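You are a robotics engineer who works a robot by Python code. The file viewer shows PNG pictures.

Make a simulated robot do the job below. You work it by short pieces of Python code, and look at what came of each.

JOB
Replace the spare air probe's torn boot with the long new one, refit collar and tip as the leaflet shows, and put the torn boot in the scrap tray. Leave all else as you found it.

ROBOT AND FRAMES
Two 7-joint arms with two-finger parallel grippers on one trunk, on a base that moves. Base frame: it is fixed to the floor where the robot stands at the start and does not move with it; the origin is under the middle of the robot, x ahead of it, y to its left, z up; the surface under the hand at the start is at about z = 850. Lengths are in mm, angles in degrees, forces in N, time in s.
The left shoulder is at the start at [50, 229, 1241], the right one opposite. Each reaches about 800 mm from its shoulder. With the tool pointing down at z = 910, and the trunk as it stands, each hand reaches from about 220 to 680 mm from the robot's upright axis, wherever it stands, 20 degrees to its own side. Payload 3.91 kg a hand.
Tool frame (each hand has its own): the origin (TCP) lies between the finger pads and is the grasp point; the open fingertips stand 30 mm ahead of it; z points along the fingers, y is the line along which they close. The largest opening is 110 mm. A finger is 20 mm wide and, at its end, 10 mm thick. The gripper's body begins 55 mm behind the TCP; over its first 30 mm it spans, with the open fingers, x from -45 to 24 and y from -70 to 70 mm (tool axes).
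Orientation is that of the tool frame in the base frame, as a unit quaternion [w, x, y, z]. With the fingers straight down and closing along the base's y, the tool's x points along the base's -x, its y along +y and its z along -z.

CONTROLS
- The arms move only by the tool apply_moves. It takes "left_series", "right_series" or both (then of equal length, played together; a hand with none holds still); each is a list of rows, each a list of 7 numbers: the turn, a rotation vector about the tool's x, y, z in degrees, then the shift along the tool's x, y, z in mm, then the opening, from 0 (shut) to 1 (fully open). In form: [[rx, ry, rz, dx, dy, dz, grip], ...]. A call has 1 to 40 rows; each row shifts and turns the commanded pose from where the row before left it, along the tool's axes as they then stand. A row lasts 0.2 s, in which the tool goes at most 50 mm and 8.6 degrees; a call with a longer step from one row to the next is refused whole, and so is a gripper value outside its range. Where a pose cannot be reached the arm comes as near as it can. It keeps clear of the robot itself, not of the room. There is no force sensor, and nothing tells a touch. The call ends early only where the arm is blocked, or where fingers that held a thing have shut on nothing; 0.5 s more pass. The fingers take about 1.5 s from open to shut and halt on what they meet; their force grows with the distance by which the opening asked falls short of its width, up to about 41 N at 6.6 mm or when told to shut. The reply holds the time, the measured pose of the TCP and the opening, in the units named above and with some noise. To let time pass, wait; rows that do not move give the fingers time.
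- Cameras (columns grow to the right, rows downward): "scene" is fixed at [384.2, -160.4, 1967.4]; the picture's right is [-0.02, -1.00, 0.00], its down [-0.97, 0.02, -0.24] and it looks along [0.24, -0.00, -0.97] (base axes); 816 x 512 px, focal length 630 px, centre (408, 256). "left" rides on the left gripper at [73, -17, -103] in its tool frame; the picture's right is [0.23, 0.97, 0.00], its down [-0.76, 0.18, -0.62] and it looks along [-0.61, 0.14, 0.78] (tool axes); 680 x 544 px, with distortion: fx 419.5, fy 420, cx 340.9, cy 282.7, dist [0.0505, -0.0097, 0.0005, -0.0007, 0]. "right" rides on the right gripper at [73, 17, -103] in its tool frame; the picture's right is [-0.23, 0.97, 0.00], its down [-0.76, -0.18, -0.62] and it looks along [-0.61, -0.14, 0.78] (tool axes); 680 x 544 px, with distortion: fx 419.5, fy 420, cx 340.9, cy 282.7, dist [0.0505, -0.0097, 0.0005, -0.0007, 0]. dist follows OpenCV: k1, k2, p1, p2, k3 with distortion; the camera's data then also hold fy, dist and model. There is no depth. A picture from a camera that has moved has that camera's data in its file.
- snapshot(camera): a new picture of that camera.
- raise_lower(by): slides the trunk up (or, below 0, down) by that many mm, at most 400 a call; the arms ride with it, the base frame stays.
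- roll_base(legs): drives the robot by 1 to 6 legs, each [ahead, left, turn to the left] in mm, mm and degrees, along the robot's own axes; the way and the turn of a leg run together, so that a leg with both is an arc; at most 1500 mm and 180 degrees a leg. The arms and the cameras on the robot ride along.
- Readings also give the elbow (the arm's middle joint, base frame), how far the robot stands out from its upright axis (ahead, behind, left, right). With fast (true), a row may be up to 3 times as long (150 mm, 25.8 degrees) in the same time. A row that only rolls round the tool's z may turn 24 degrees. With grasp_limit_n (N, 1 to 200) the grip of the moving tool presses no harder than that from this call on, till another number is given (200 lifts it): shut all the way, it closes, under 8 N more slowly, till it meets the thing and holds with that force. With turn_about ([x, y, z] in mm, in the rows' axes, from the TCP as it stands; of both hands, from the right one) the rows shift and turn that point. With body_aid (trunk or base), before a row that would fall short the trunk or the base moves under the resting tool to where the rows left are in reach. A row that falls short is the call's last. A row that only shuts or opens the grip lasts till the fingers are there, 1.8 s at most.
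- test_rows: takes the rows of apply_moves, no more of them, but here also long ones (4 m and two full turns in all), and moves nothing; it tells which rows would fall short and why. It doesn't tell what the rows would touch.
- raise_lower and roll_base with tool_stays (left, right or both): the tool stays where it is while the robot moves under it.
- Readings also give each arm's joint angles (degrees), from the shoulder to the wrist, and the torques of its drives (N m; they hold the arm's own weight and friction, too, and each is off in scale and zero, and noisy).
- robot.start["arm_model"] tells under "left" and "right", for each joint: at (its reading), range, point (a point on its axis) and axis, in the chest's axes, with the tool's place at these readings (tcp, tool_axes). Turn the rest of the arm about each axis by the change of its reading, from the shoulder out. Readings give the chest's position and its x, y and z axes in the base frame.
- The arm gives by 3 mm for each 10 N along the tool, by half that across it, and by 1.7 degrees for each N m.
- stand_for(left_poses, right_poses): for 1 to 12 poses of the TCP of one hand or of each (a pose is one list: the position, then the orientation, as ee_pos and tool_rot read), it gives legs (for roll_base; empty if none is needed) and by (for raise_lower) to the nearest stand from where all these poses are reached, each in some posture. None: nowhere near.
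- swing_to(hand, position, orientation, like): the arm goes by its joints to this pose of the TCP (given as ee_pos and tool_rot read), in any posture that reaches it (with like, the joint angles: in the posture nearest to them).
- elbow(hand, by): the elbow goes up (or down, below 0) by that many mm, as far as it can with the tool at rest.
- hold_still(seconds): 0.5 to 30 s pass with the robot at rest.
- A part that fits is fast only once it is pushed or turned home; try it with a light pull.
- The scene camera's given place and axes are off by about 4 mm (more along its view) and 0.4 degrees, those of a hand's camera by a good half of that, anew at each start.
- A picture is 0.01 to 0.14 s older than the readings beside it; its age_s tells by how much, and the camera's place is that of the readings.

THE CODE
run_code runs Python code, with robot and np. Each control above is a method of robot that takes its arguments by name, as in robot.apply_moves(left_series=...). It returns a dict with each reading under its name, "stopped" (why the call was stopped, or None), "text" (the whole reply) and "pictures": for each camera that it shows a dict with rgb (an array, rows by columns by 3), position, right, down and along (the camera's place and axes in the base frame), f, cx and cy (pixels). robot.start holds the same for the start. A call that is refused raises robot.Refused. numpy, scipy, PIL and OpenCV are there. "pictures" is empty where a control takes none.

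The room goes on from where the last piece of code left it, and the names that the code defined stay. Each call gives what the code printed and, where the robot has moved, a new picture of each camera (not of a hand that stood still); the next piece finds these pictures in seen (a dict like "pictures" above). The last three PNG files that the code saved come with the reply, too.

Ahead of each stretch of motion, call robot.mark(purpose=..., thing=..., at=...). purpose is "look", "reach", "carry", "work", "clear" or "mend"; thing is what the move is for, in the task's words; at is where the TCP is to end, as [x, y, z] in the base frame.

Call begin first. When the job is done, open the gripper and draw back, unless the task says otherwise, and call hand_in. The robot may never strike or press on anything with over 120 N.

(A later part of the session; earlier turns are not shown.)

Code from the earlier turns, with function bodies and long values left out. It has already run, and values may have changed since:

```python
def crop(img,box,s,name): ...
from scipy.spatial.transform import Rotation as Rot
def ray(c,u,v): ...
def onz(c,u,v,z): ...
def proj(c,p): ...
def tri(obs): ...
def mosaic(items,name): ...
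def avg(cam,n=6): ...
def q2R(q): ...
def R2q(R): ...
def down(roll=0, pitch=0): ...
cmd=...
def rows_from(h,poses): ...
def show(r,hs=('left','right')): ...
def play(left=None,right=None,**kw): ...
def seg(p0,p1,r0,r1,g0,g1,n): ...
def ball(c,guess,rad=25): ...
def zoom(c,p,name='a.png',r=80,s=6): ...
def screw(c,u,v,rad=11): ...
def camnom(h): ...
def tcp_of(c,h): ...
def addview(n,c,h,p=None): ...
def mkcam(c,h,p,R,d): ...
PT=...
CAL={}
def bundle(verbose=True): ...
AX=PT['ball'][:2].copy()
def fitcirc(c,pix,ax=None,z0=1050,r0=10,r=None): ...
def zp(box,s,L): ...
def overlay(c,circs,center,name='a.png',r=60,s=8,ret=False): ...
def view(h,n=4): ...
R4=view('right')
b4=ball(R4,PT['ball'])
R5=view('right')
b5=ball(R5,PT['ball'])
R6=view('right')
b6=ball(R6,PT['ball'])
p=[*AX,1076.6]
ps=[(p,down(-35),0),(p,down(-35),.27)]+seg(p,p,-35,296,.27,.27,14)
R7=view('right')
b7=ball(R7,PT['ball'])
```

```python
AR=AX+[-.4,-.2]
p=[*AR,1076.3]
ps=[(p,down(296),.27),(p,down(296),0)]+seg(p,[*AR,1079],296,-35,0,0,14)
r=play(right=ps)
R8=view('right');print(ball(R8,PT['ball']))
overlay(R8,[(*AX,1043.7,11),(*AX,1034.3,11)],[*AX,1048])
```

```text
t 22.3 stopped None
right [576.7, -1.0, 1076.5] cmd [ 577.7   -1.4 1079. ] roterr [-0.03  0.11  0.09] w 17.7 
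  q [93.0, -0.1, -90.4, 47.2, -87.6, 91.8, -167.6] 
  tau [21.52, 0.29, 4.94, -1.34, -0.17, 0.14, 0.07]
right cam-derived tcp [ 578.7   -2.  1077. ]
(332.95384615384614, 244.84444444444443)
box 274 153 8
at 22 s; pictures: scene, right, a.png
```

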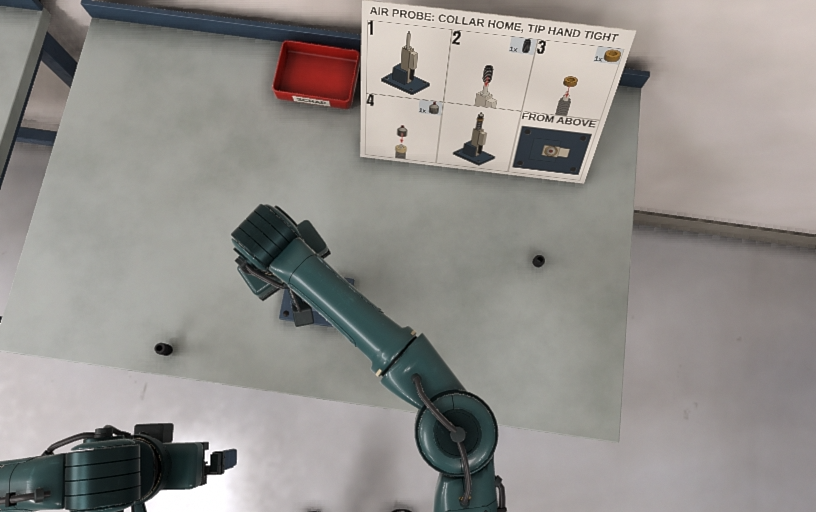

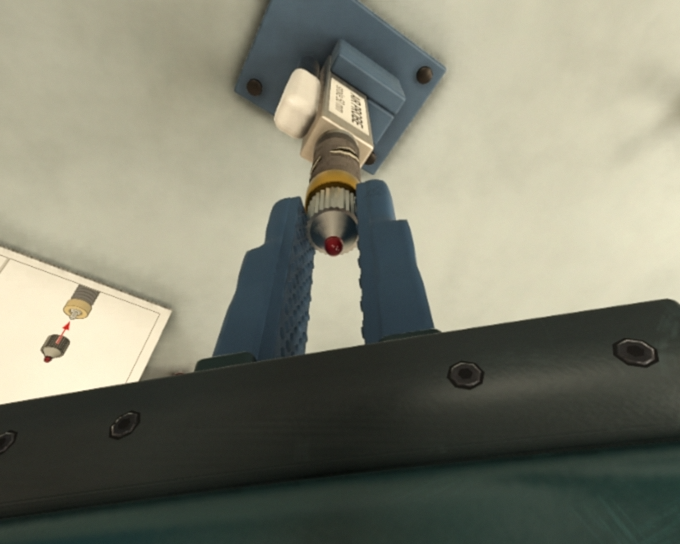

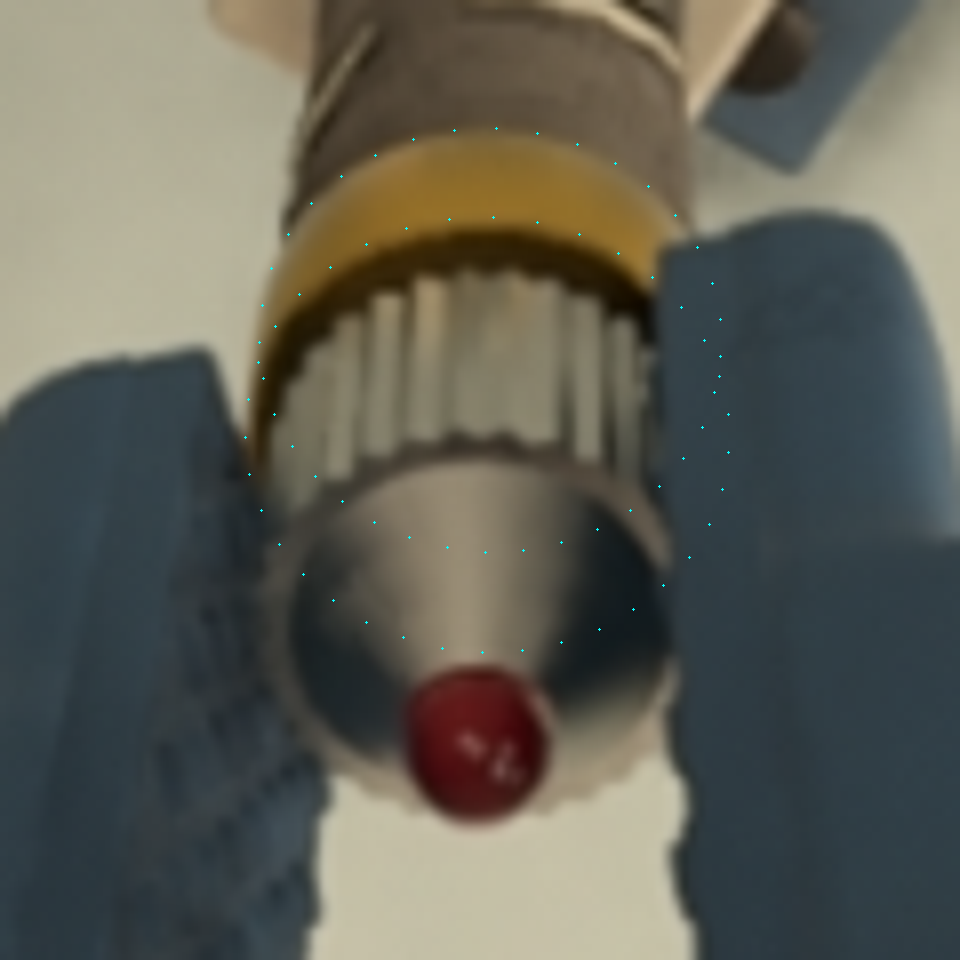

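```python
p=[*AR,1077.0]
ps=[(p,down(-35),0),(p,down(-35),.27)]+seg(p,p,-35,296,.27,.27,14)+[(p,down(296),0)]+seg(p,[*AR,1079.7],296,-35,0,0,14)
r=play(right=ps)
R9=view('right');print(ball(R9,PT['ball']))
overlay(R9,[(*AX,1043.7,11),(*AX,1034.3,11)],[*AX,1048.7])
```

```text
t 29.7 stopped None
right [577.9, -2.4, 1078.2] cmd [ 577.7   -1.4 1079.7] roterr [0.   0.   0.09] w 17.5 
  q [93.2, 0.1, -90.5, 47.6, -87.4, 91.6, -167.4] 
  tau [21.2, 0.76, 5.02, -1.15, -0.17, 0.02, 0.07]
right cam-derived tcp [ 577.7   -2.4 1077.7]
(333.3698752228164, 245.951871657754)
box 274 153 8
at 30 s; pictures: scene, a.png
```

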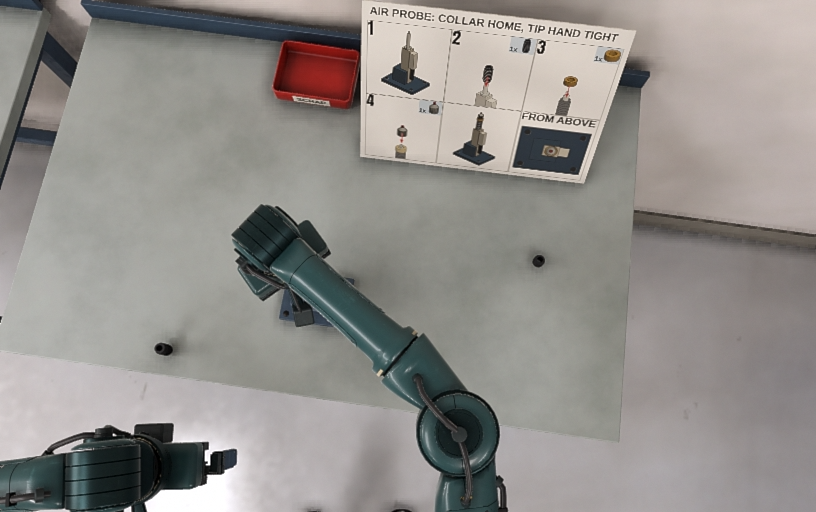

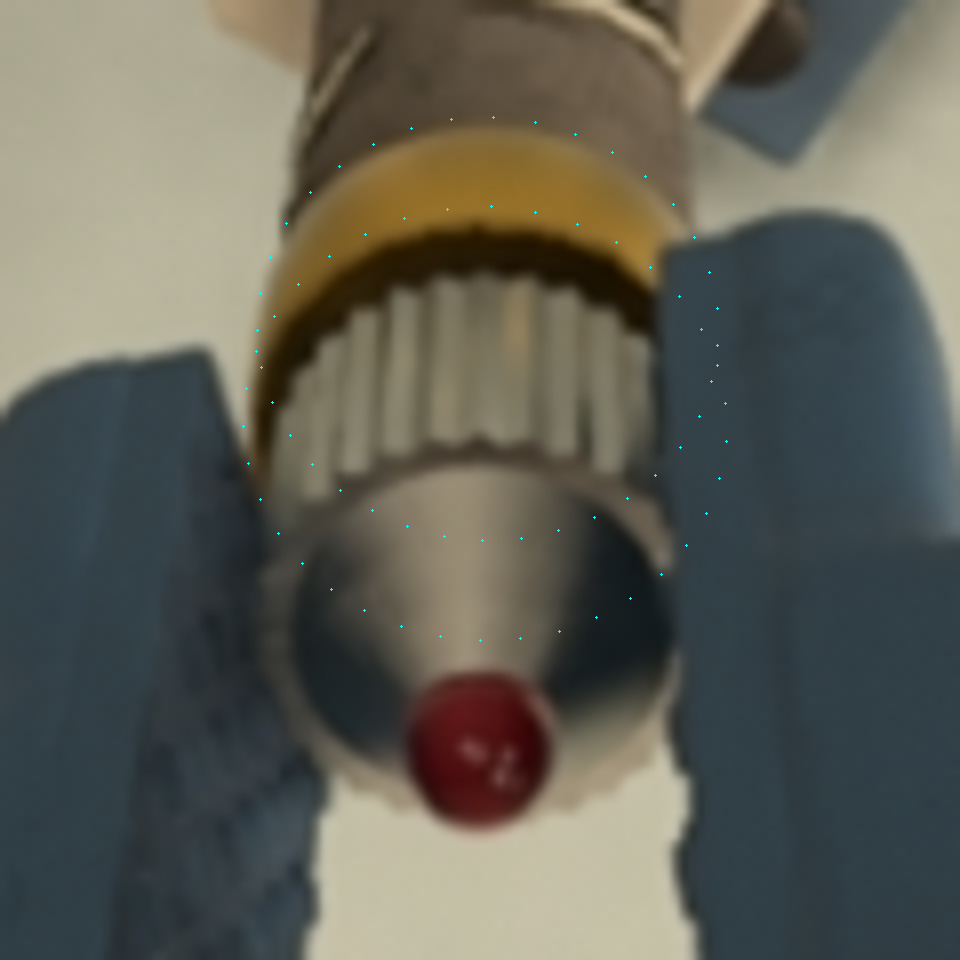

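```python
def unstroke(z):
    p=[*AR,z]
    ps=[(p,down(-35),0),(p,down(-35),.27)]+seg(p,p,-35,296,.27,.27,14)+[(p,down(296),0)]+seg(p,[*AR,z+2.7],296,-35,0,0,14)
    return play(right=ps)
r=unstroke(1077.7)
R10=view('right');print(ball(R10,PT['ball']))
overlay(R10,[(*AX,1043.7,11),(*AX,1034.3,11)],[*AX,1049.4])
```

```text
t 37.2 stopped None
right [579.6, -1.4, 1079.0] cmd [ 577.7   -1.4 1080.4] roterr [ 0.14 -0.07 -0.06] w 17.5 
  q [93.2, -0.2, -90.3, 47.0, -87.5, 92.0, -167.8] 
  tau [21.44, 0.28, 4.9, -1.46, -0.23, 0.08, 0.08]
right cam-derived tcp [ 579.2   -2.  1079.5]
(332.89383294301325, 244.12646370023418)
box 274 153 8
at 37 s; pictures: scene, a.png
```

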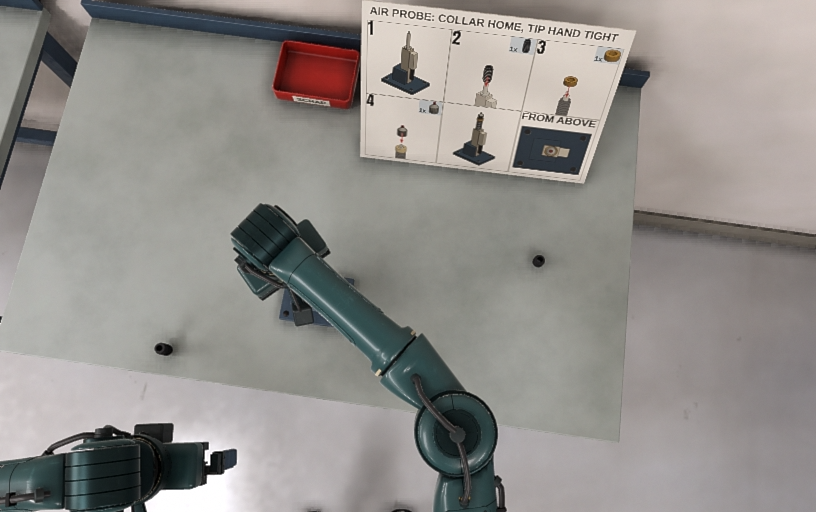

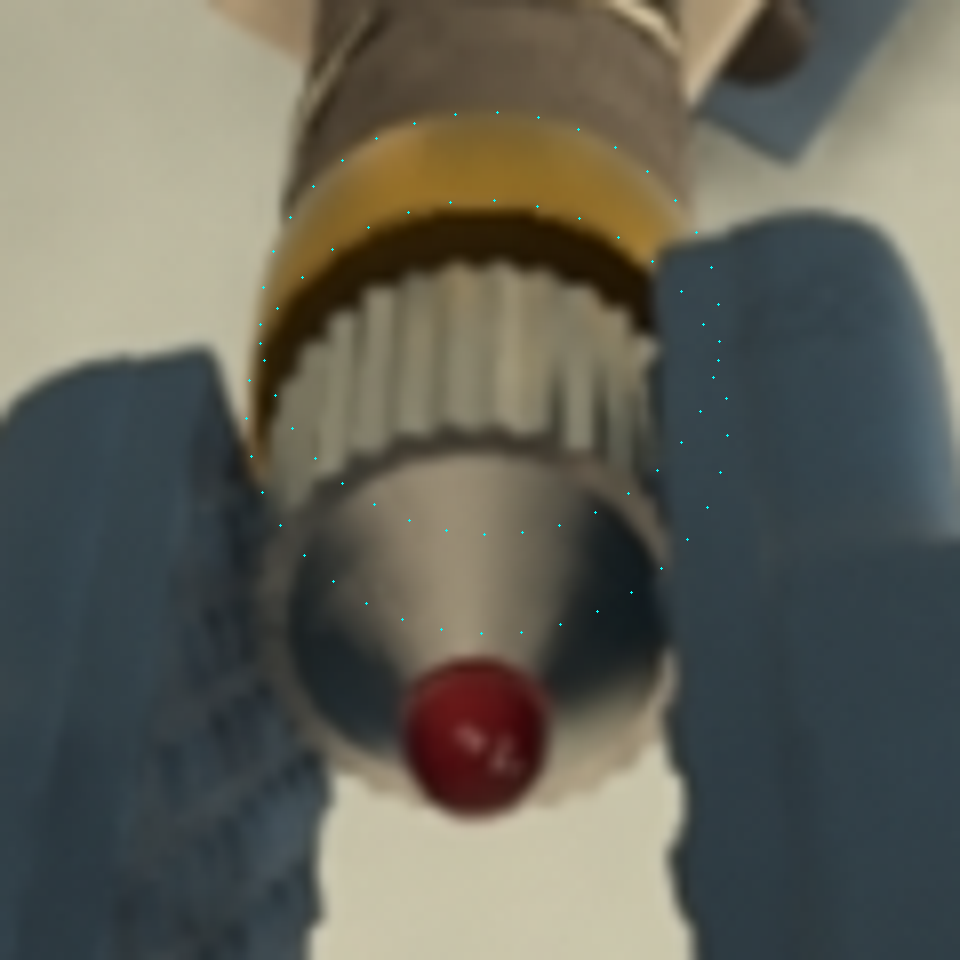

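```python
r=unstroke(1078.3)
R11=view('right');print(ball(R11,PT['ball']))
overlay(R11,[(*AX,1043.7,11),(*AX,1034.3,11)],[*AX,1050])
```

```text
t 44.7 stopped None
right [577.4, -0.5, 1082.9] cmd [ 577.7   -1.4 1081. ] roterr [0.29 0.21 0.09] w 17.9 
  q [93.5, -0.5, -90.2, 46.7, -87.4, 92.4, -167.7] 
  tau [18.82, 1.01, 3.67, -0.53, 0.03, 0.26, 0.15]
right cam-derived tcp [ 577.6   -2.3 1082. ]
(333.0180412371134, 244.20017182130584)
box 274 153 8
at 45 s; pictures: scene, right, a.png
```

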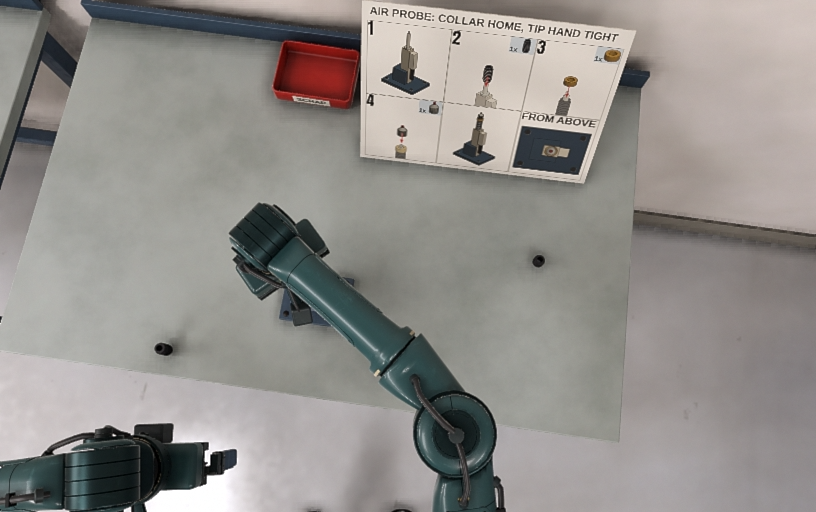

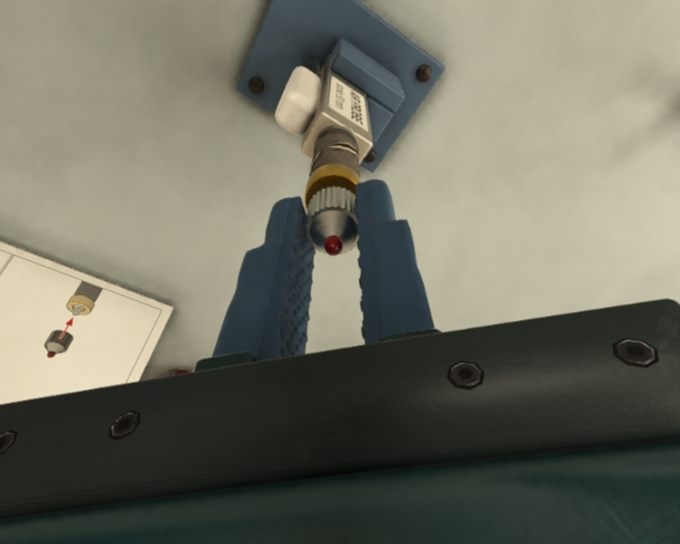

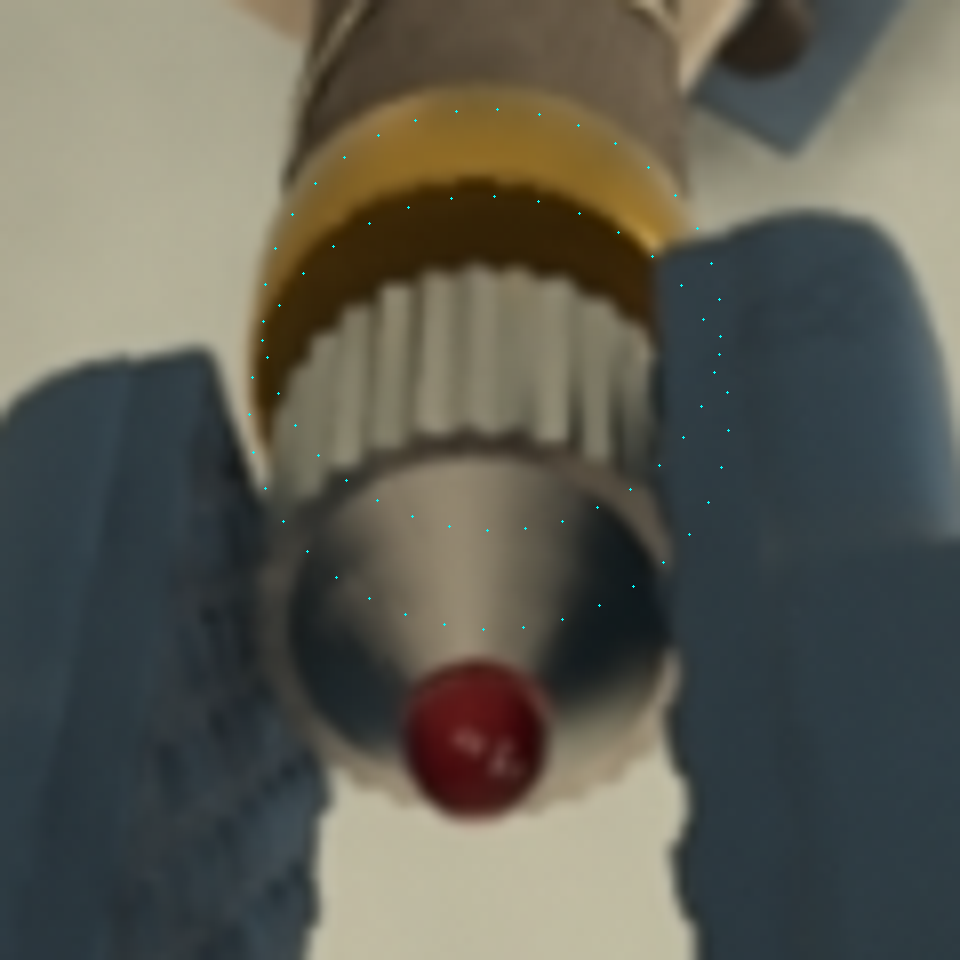

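```python
robot.mark(purpose='carry',thing='tip',at=[500,-200,1110])
r=play(right=[([*AR,1086],down(-35),0),([*AR,1096],down(-35),0),([*AR,1112],down(-35),0)])
R12=view('right');print(ball(R12,[*AX,1100]))
overlay(R12,[(*AX,1043.7,11),(*AX,1034.3,11)],[*AX,1055])
```

```text
t 45.7 stopped None
right [578.5, -0.7, 1112.8] cmd [ 577.7   -1.4 1112. ] roterr [0.22 0.07 0.34] w 17.8 
  q [96.3, -1.0, -89.0, 45.2, -86.3, 95.2, -168.3] 
  tau [18.63, 0.28, 3.62, -0.98, 0.04, 0.31, 0.06]
right cam-derived tcp [ 579.    -2.2 1112.7]
(333.68715083798884, 227.451582867784)
box 275 121 8
at 46 s; pictures: scene, right, a.png
```

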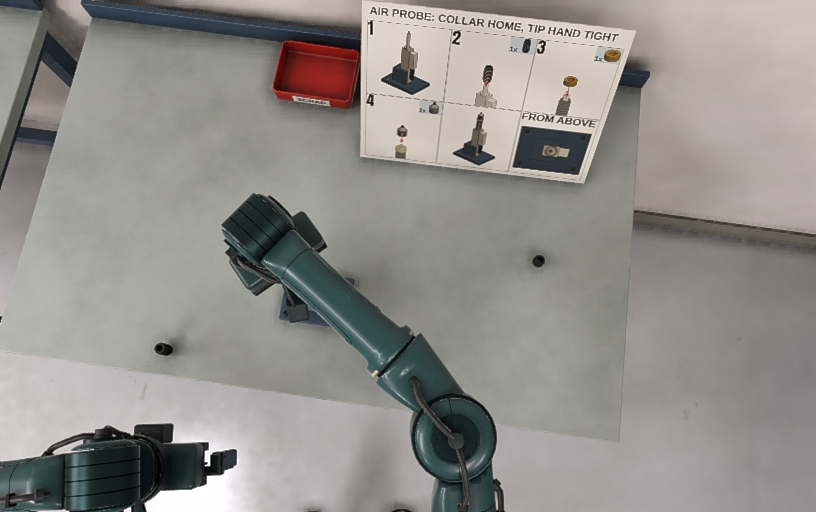

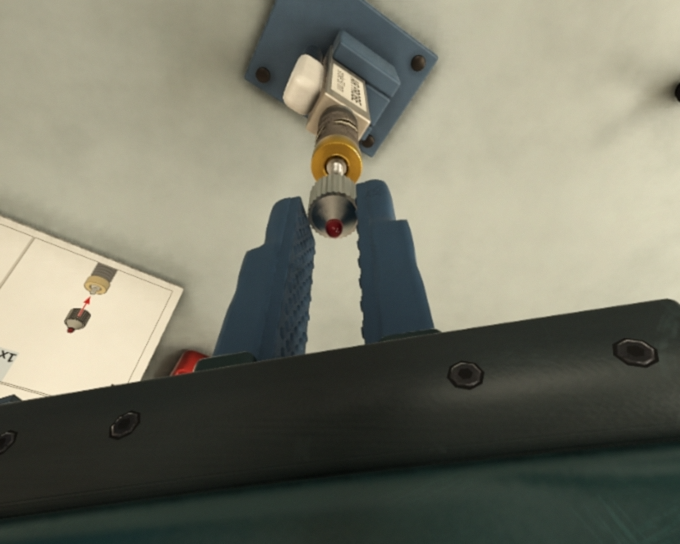

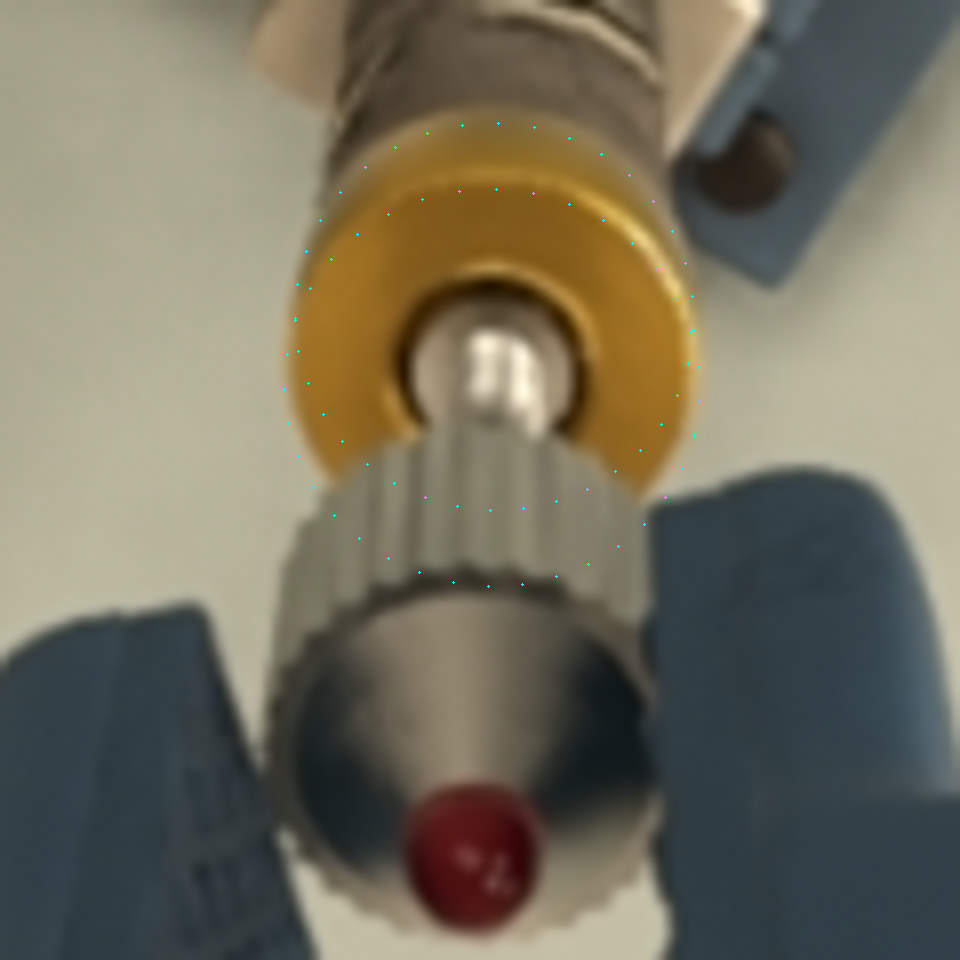

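```python
def toolcam(c,h): return mkcam(c,h,np.zeros(3),Rot.identity(),CAL[h])
R13=view('right',8);T=toolcam(R13,'right')
b=ball(R13,[*AX,1095]);print(b)
def onx(c,u,v,x=0):
    o,d=ray(c,u,v);return o+d*(x-o[0])/d[0]
print('before',onx(T,333.0,244.2),'now',onx(T,*b))
z=onx(T,*b)[2]
overlay(T,[(0,0,z+8.1,9.3),(0,0,z+22.1,9.3)],[0,0,35],r=55,s=10)
crop(R13['rgb'],(305,140,365,200),16,'b.png')
crop(R11['rgb'],(20,270,130,370),10,'c.png')
```

```text
right cam-derived tcp [ 579.    -2.2 1112.7]
(333.68715083798884, 227.451582867784)
before [ 0.         -0.02262891 10.66488853] now [ 0.          0.04211846 20.84523513]
box 279 152 10
at 46 s; pictures: a.png, b.png, c.png
```

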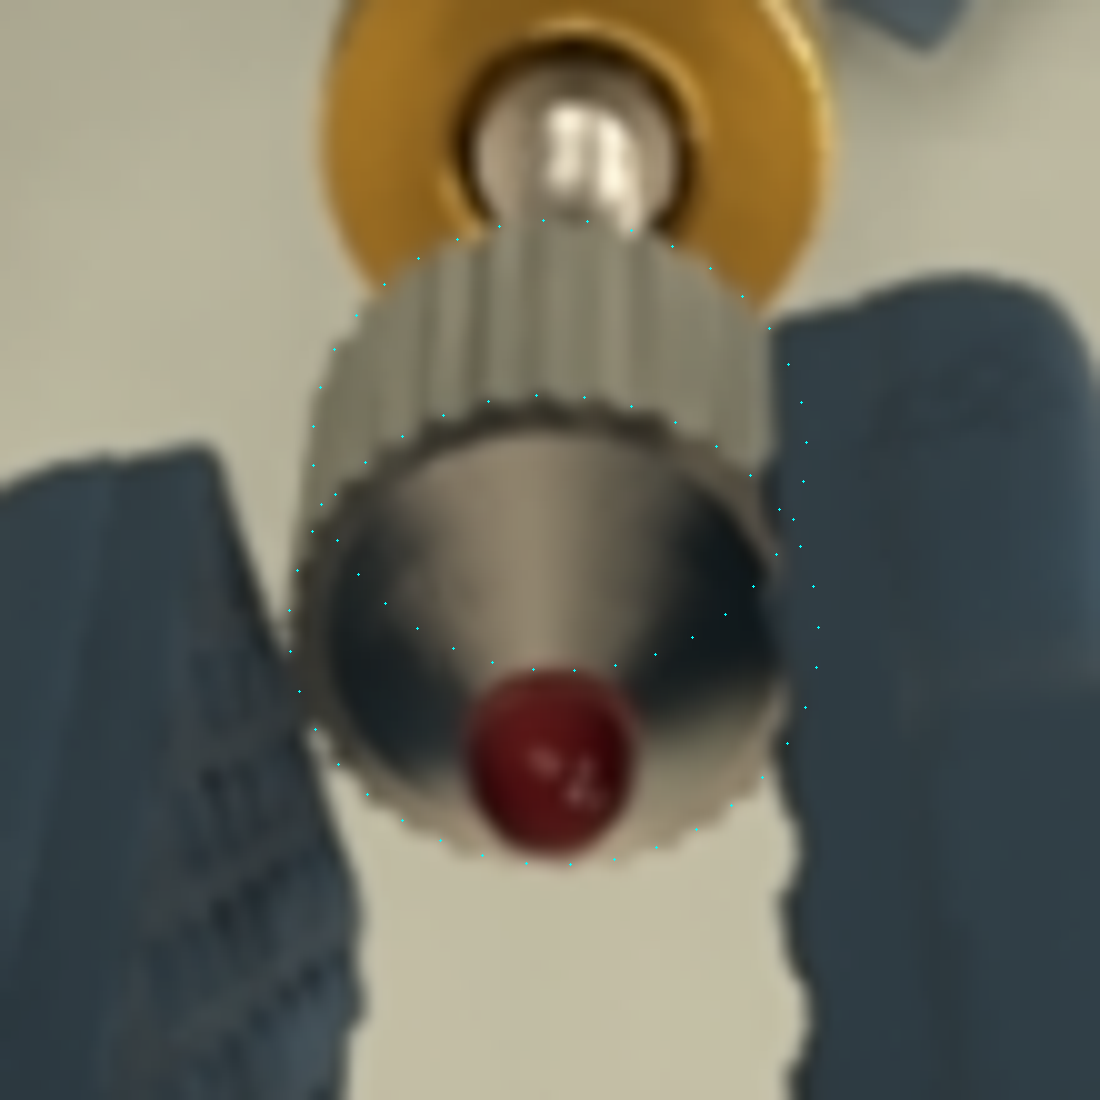

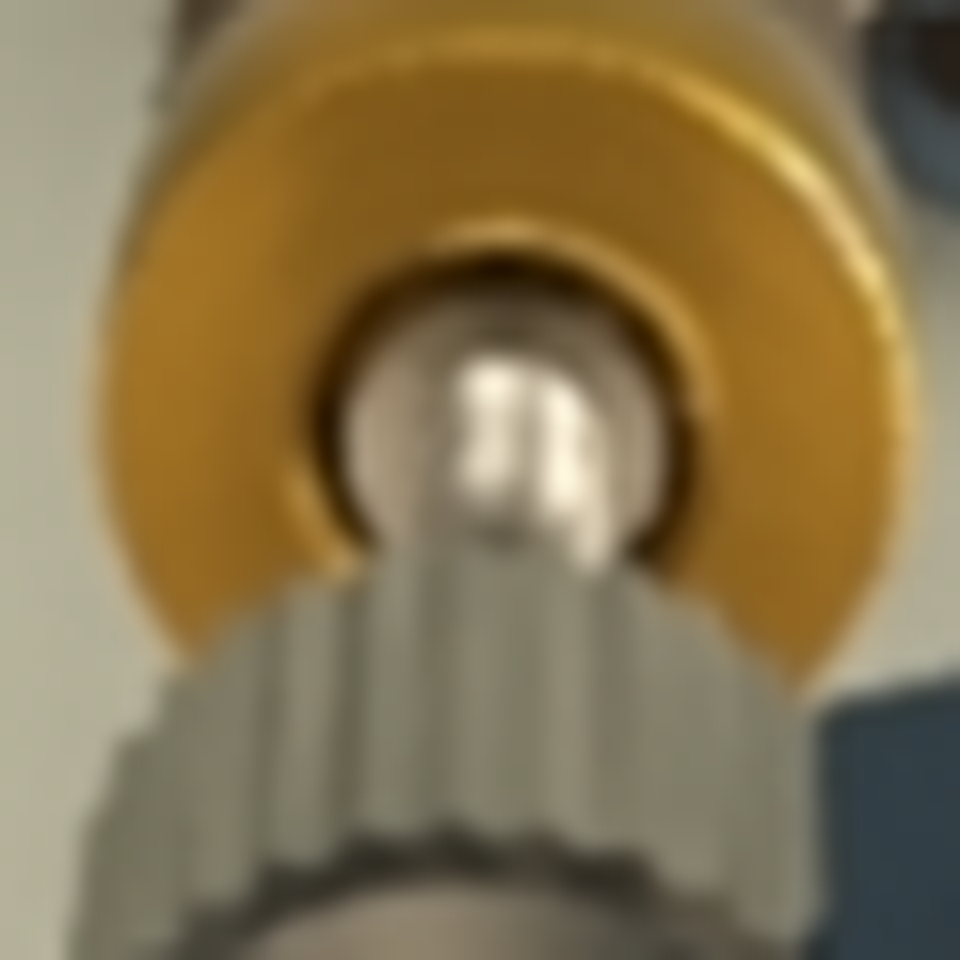

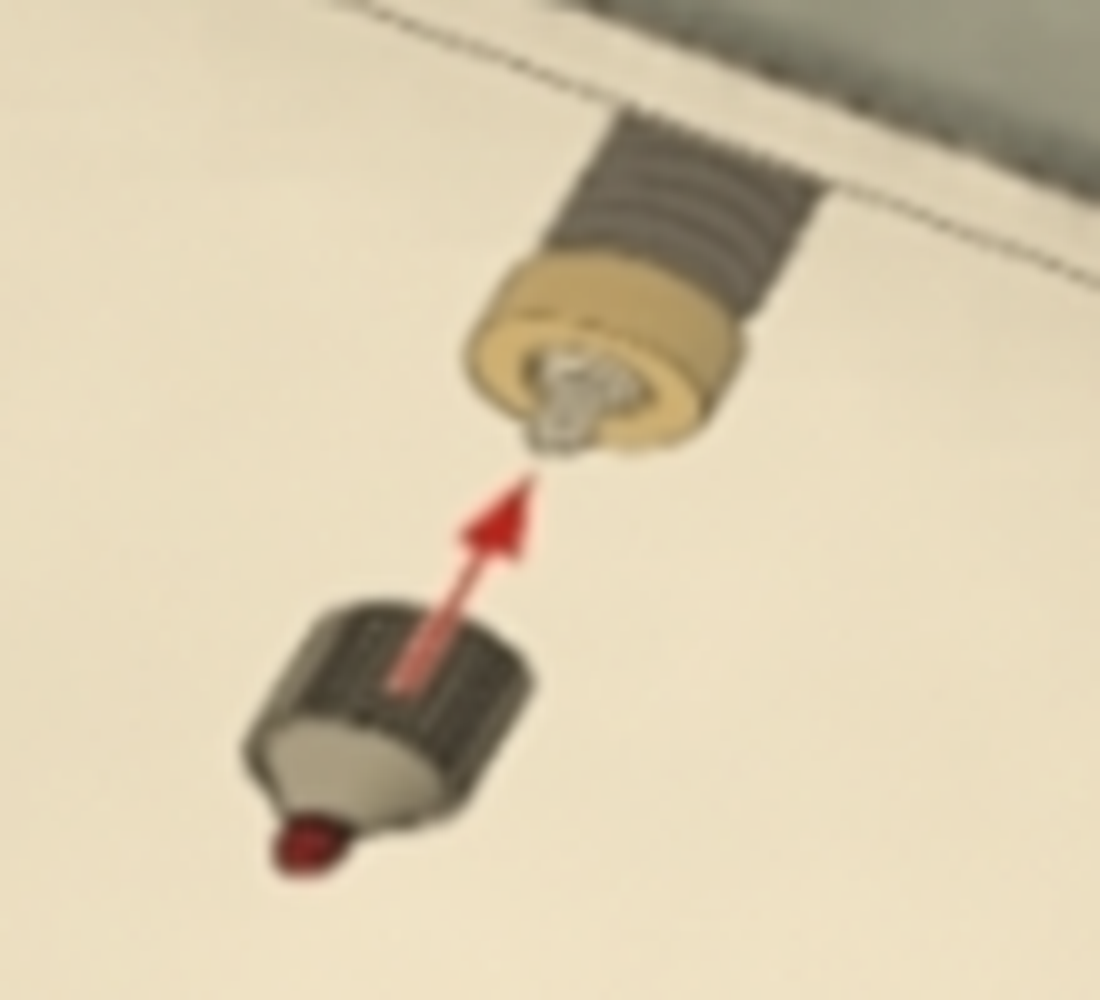

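```python
robot.mark(purpose='mend',thing='tip',at=[*AR,1091])
r=play(right=[([*AR,z],down(-35),0) for z in (1108,1103,1099,1096,1093.5,1091)])
R14=view('right');b=ball(R14,[*AX,1072]);print(b,onx(T,*b))
overlay(R14,[(*AX,1043.7,11),(*AX,1034.3,11)],[*AX,1052])
```

```text
t 47.1 stopped None
right [578.0, -1.6, 1092.9] cmd [ 577.7   -1.4 1091. ] roterr [0.22 0.07 0.34] w 17.4 
  q [94.4, -0.5, -89.8, 46.5, -87.0, 93.3, -167.6] 
  tau [17.98, 0.66, 3.38, -0.8, -0.09, 0.12, 0.11]
right cam-derived tcp [ 577.6   -1.2 1091.7]
(333.93904761904764, 227.34761904761905) [ 0.          0.12879872 20.87994267]
box 274 143 8
at 47 s; pictures: scene, right, a.png
```

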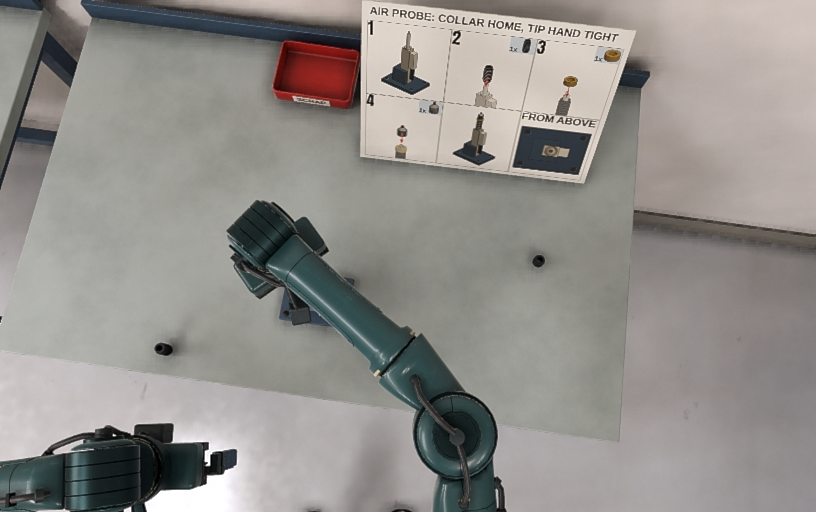

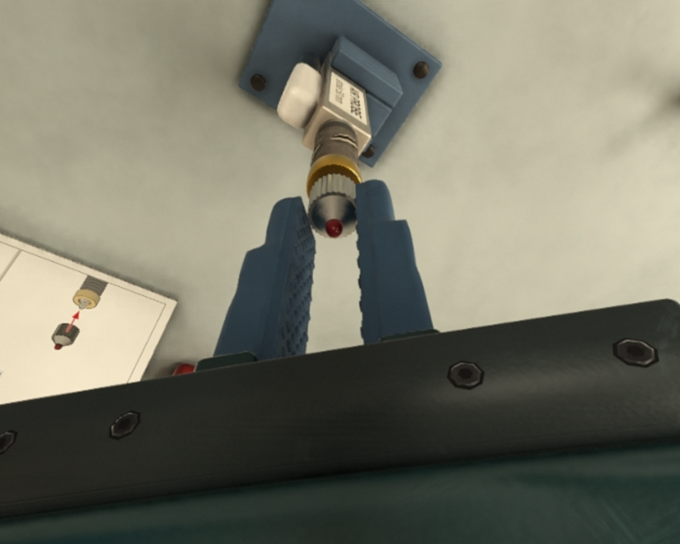

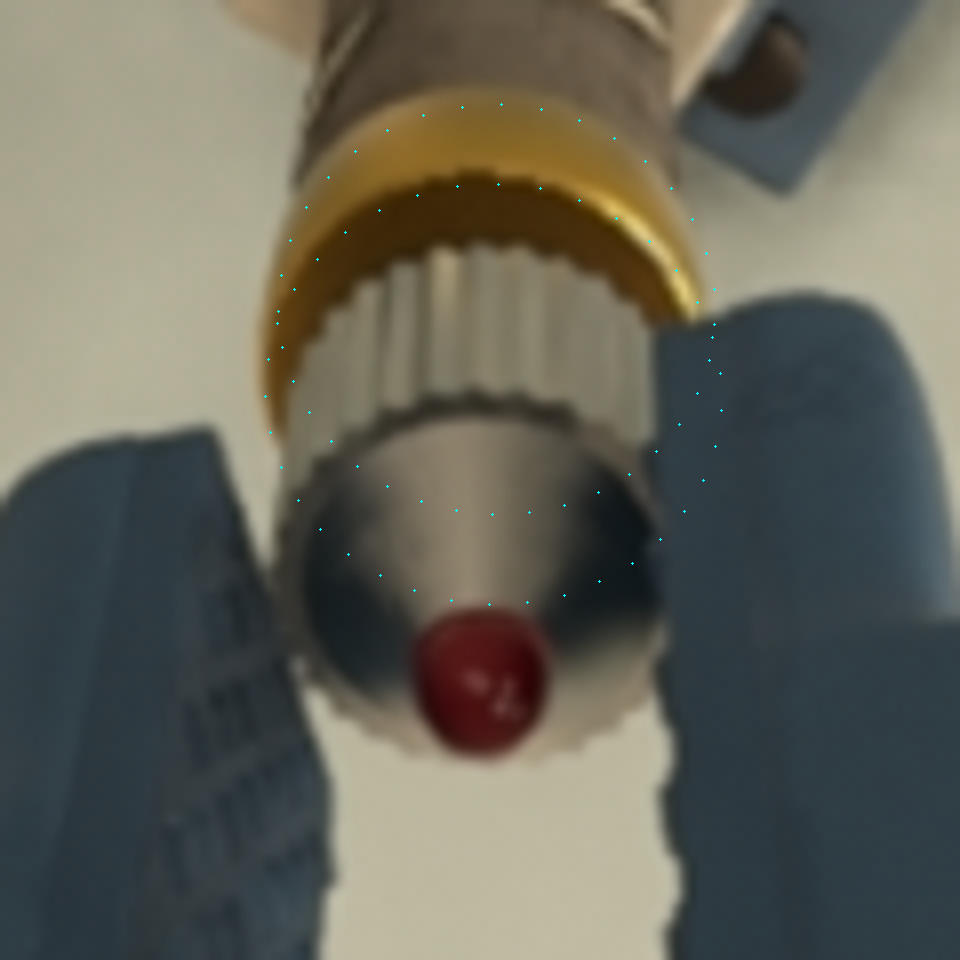

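```python
robot.mark(purpose='mend',thing='tip',at=[*AR,1083])
ps=[([*AR,1089.2],down(-35),0),([*AR,1089.2],down(-35),.27)]+seg([*AR,1089.2],[*AR,1078],-35,55,.27,.27,4)+[([*AR,1078],down(55),.27),([*AR,1078],down(55),0)]+seg([*AR,1078],[*AR,1083],55,5,0,0,5)
try:
    r=play(right=ps)
    R15=view('right');b=ball(R15,[*AX,1072]);print(b,onx(T,*b))
    overlay(R15,[(*AX,1043.7,11),(*AX,1034.3,11)],[*AX,1052])
except robot.Refused as e: print(e)
```

```text
row 3 steps farther than a row can; nothing moved
at 47 s; pictures: scene
```

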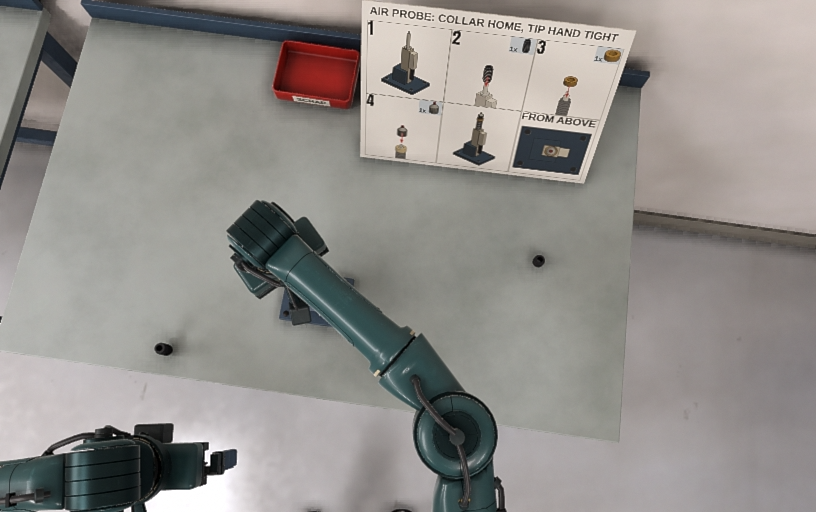

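```python
ps=[([*AR,1089.2],down(-35),0),([*AR,1089.2],down(-35),.27)]+seg([*AR,1089.2],[*AR,1078],-35,24,.27,.27,7)+[([*AR,1078],down(24),.27),([*AR,1078],down(24),0)]+seg([*AR,1078],[*AR,1084],24,-12,0,0,5)
r=play(right=ps)
R15=view('right');b=ball(R15,[*AX,1072]);print(b,onx(T,*b))
overlay(R15,[(*AX,1043.7,11),(*AX,1034.3,11)],[*AX,1052])
```

```text
t 51.3 stopped None
right [577.6, -1.5, 1084.8] cmd [ 577.7   -1.4 1084. ] roterr [ 0.01 -0.11  0.07] w 18.1 
  q [93.8, -0.2, -90.1, 47.0, -87.3, 92.4, -144.6] 
  tau [18.71, -0.15, 3.63, -1.04, -0.01, 0.27, 0.09]
right cam-derived tcp [ 578.2   -1.5 1084.9]
(332.640329218107, 243.53333333333333) [ 0.         -0.1478099  11.09219523]
box 274 151 8
at 51 s; pictures: scene, right, a.png
```

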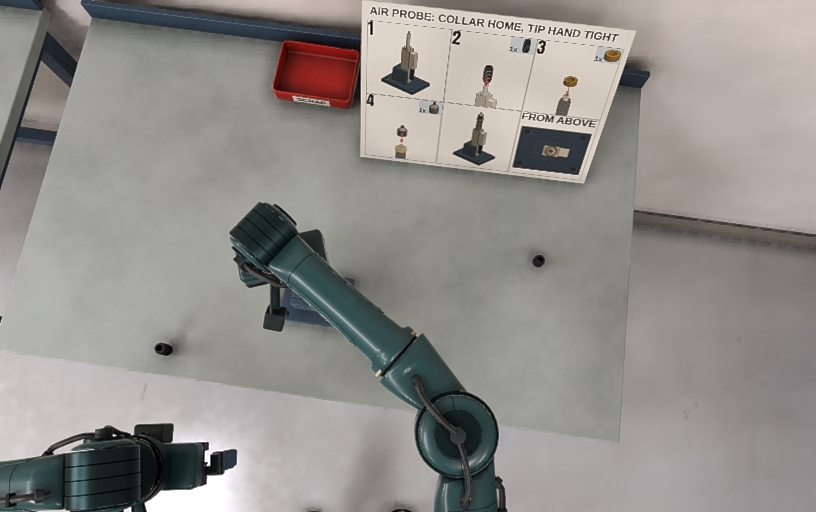

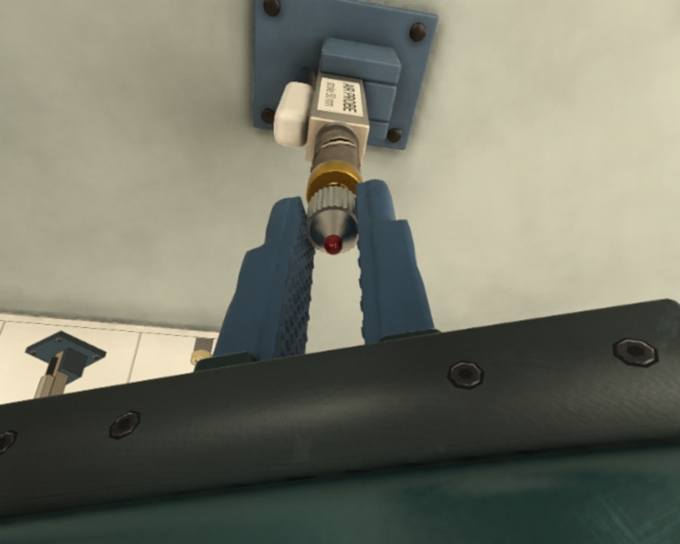

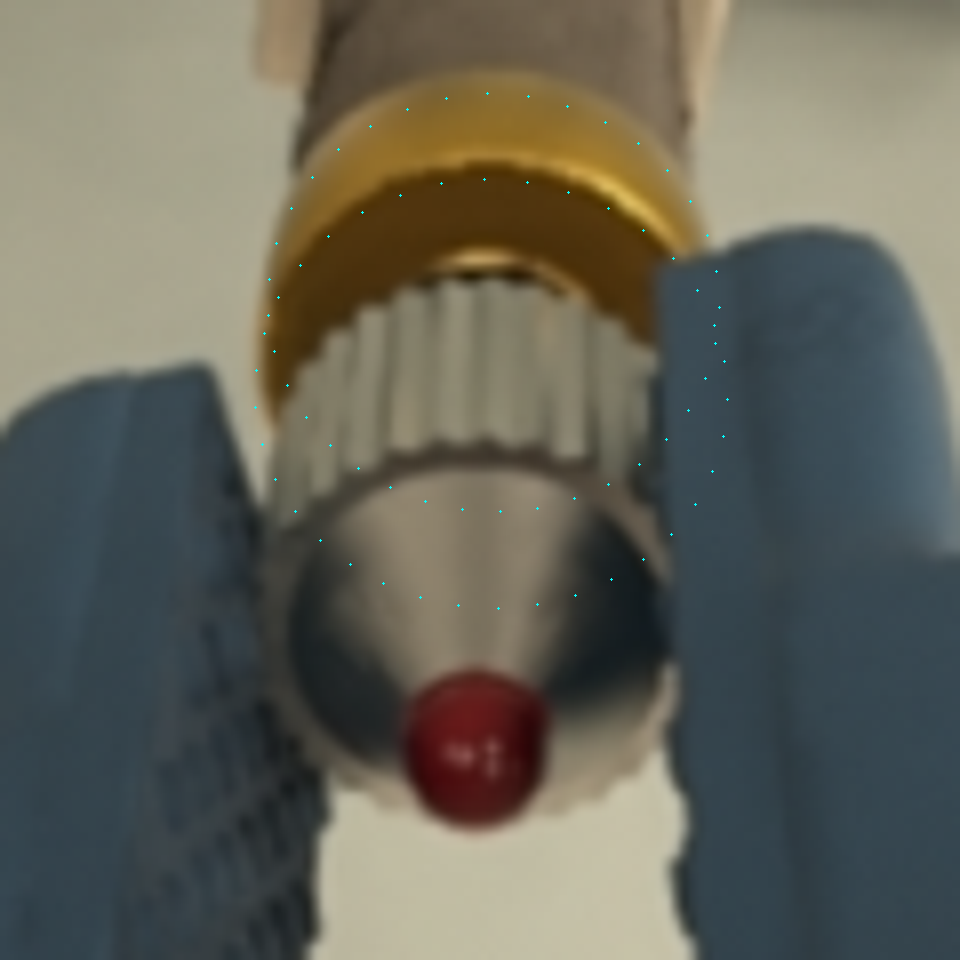

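```python
robot.mark(purpose='carry',thing='tip',at=[*AR,1094])
r=play(right=seg([*AR,1084],[*AR,1094],-12,-35,0,0,6))
R16=view('right');b=ball(R16,[*AX,1083]);print(b,onx(T,*b))
overlay(R16,[(*AX,1043.7,11),(*AX,1034.3,11)],[*AX,1056])
```

```text
t 52.8 stopped None
right [578.1, -1.3, 1095.4] cmd [ 577.7   -1.4 1094. ] roterr [-0.07 -0.14  0.09] w 18.1 
  q [94.5, -0.3, -89.5, 46.7, -87.1, 93.3, -168.0] 
  tau [18.83, 0.02, 3.63, -0.88, 0.0, 0.3, 0.12]
right cam-derived tcp [ 578.7   -2.5 1093.9]
(332.87886382623225, 243.13617376775272) [ 0.         -0.07314588 11.29634675]
box 274 144 8
at 53 s; pictures: scene, right, a.png
```

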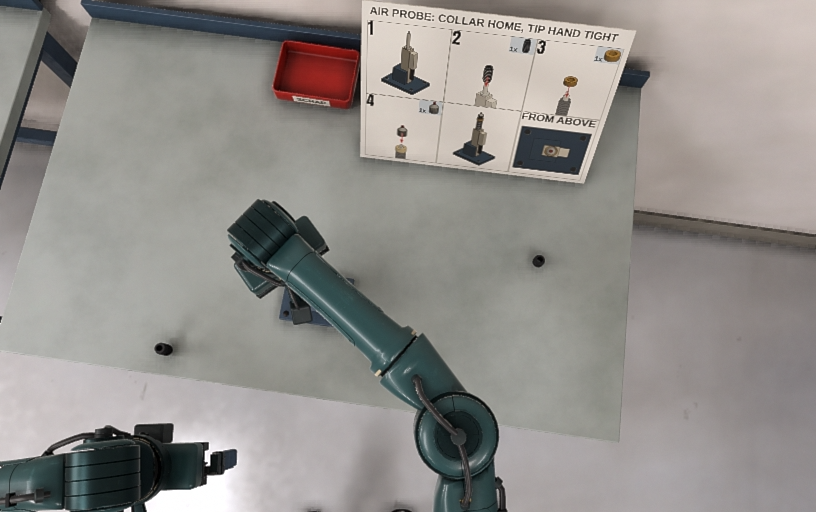

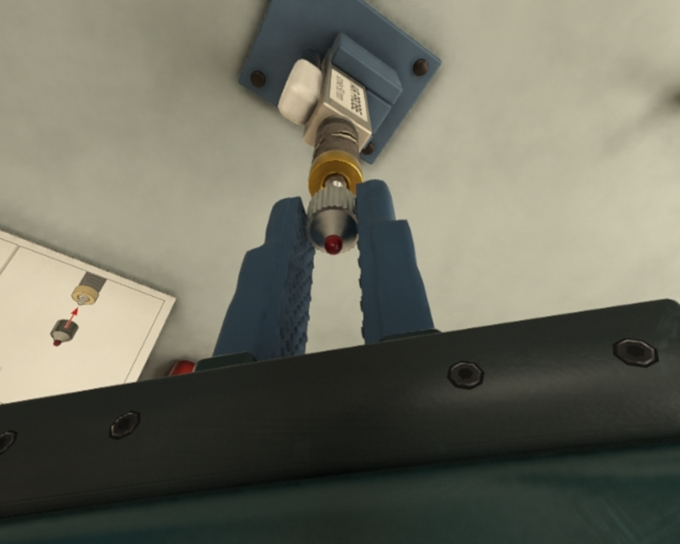

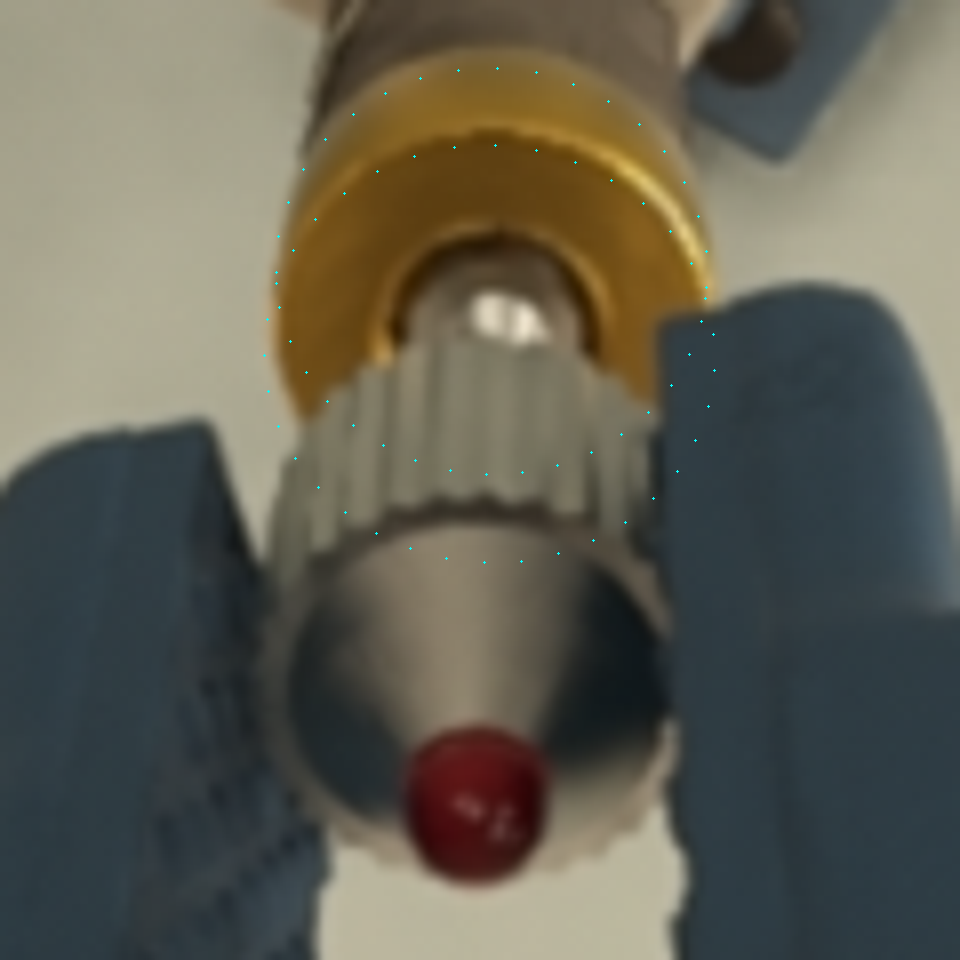

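```python
from scipy.interpolate import PchipInterpolator
def path(pts,ns,r0,r1,g0,g1):
    pts=np.array(pts,float);t=np.concatenate([[0],np.cumsum(ns)]);f=PchipInterpolator(t,pts,axis=0);N=t[-1]
    return [(f(i),down(r0+(r1-r0)*i/N),g0+(g1-g0)*i/N) for i in range(1,N+1)]
robot.mark(purpose='carry',thing='tip',at=[520,-230,1125])
r=play(right=path([[*AR,1094],[*AR,1104],[574,-20,1116],[520,-230,1125]],[3,2,6],-35,-35,0,0))
print(ball(view('right'),[520,-230,1114]))
robot.mark(purpose='reach',thing='collar',at=[*AX,1065])
r=play(left=path([cmd['left']['p'],[535,22,1112]],[6],0,0,1,.5))
L1=avg('left',6);addview('L1',L1,'left');L1c=view('left',1);L1c['rgb']=L1['rgb']
overlay(L1c,[(*AX,1043.7,11),(*AX,1034.3,11)],[*AX,1030])
```

```text
Traceback (most recent call last):
  File "code26", line 7, in <module>
    r=play(right=path([[*AR,1094],[*AR,1104],[574,-20,1116],[520,-230,1125]],[3,2,6],-35,-35,0,0))
  File "code4", line 28, in play
    r=robot.apply_moves(**a,**kw)
Refused: row 11 steps farther than a row can; nothing moved
at 53 s; pictures: scene
```

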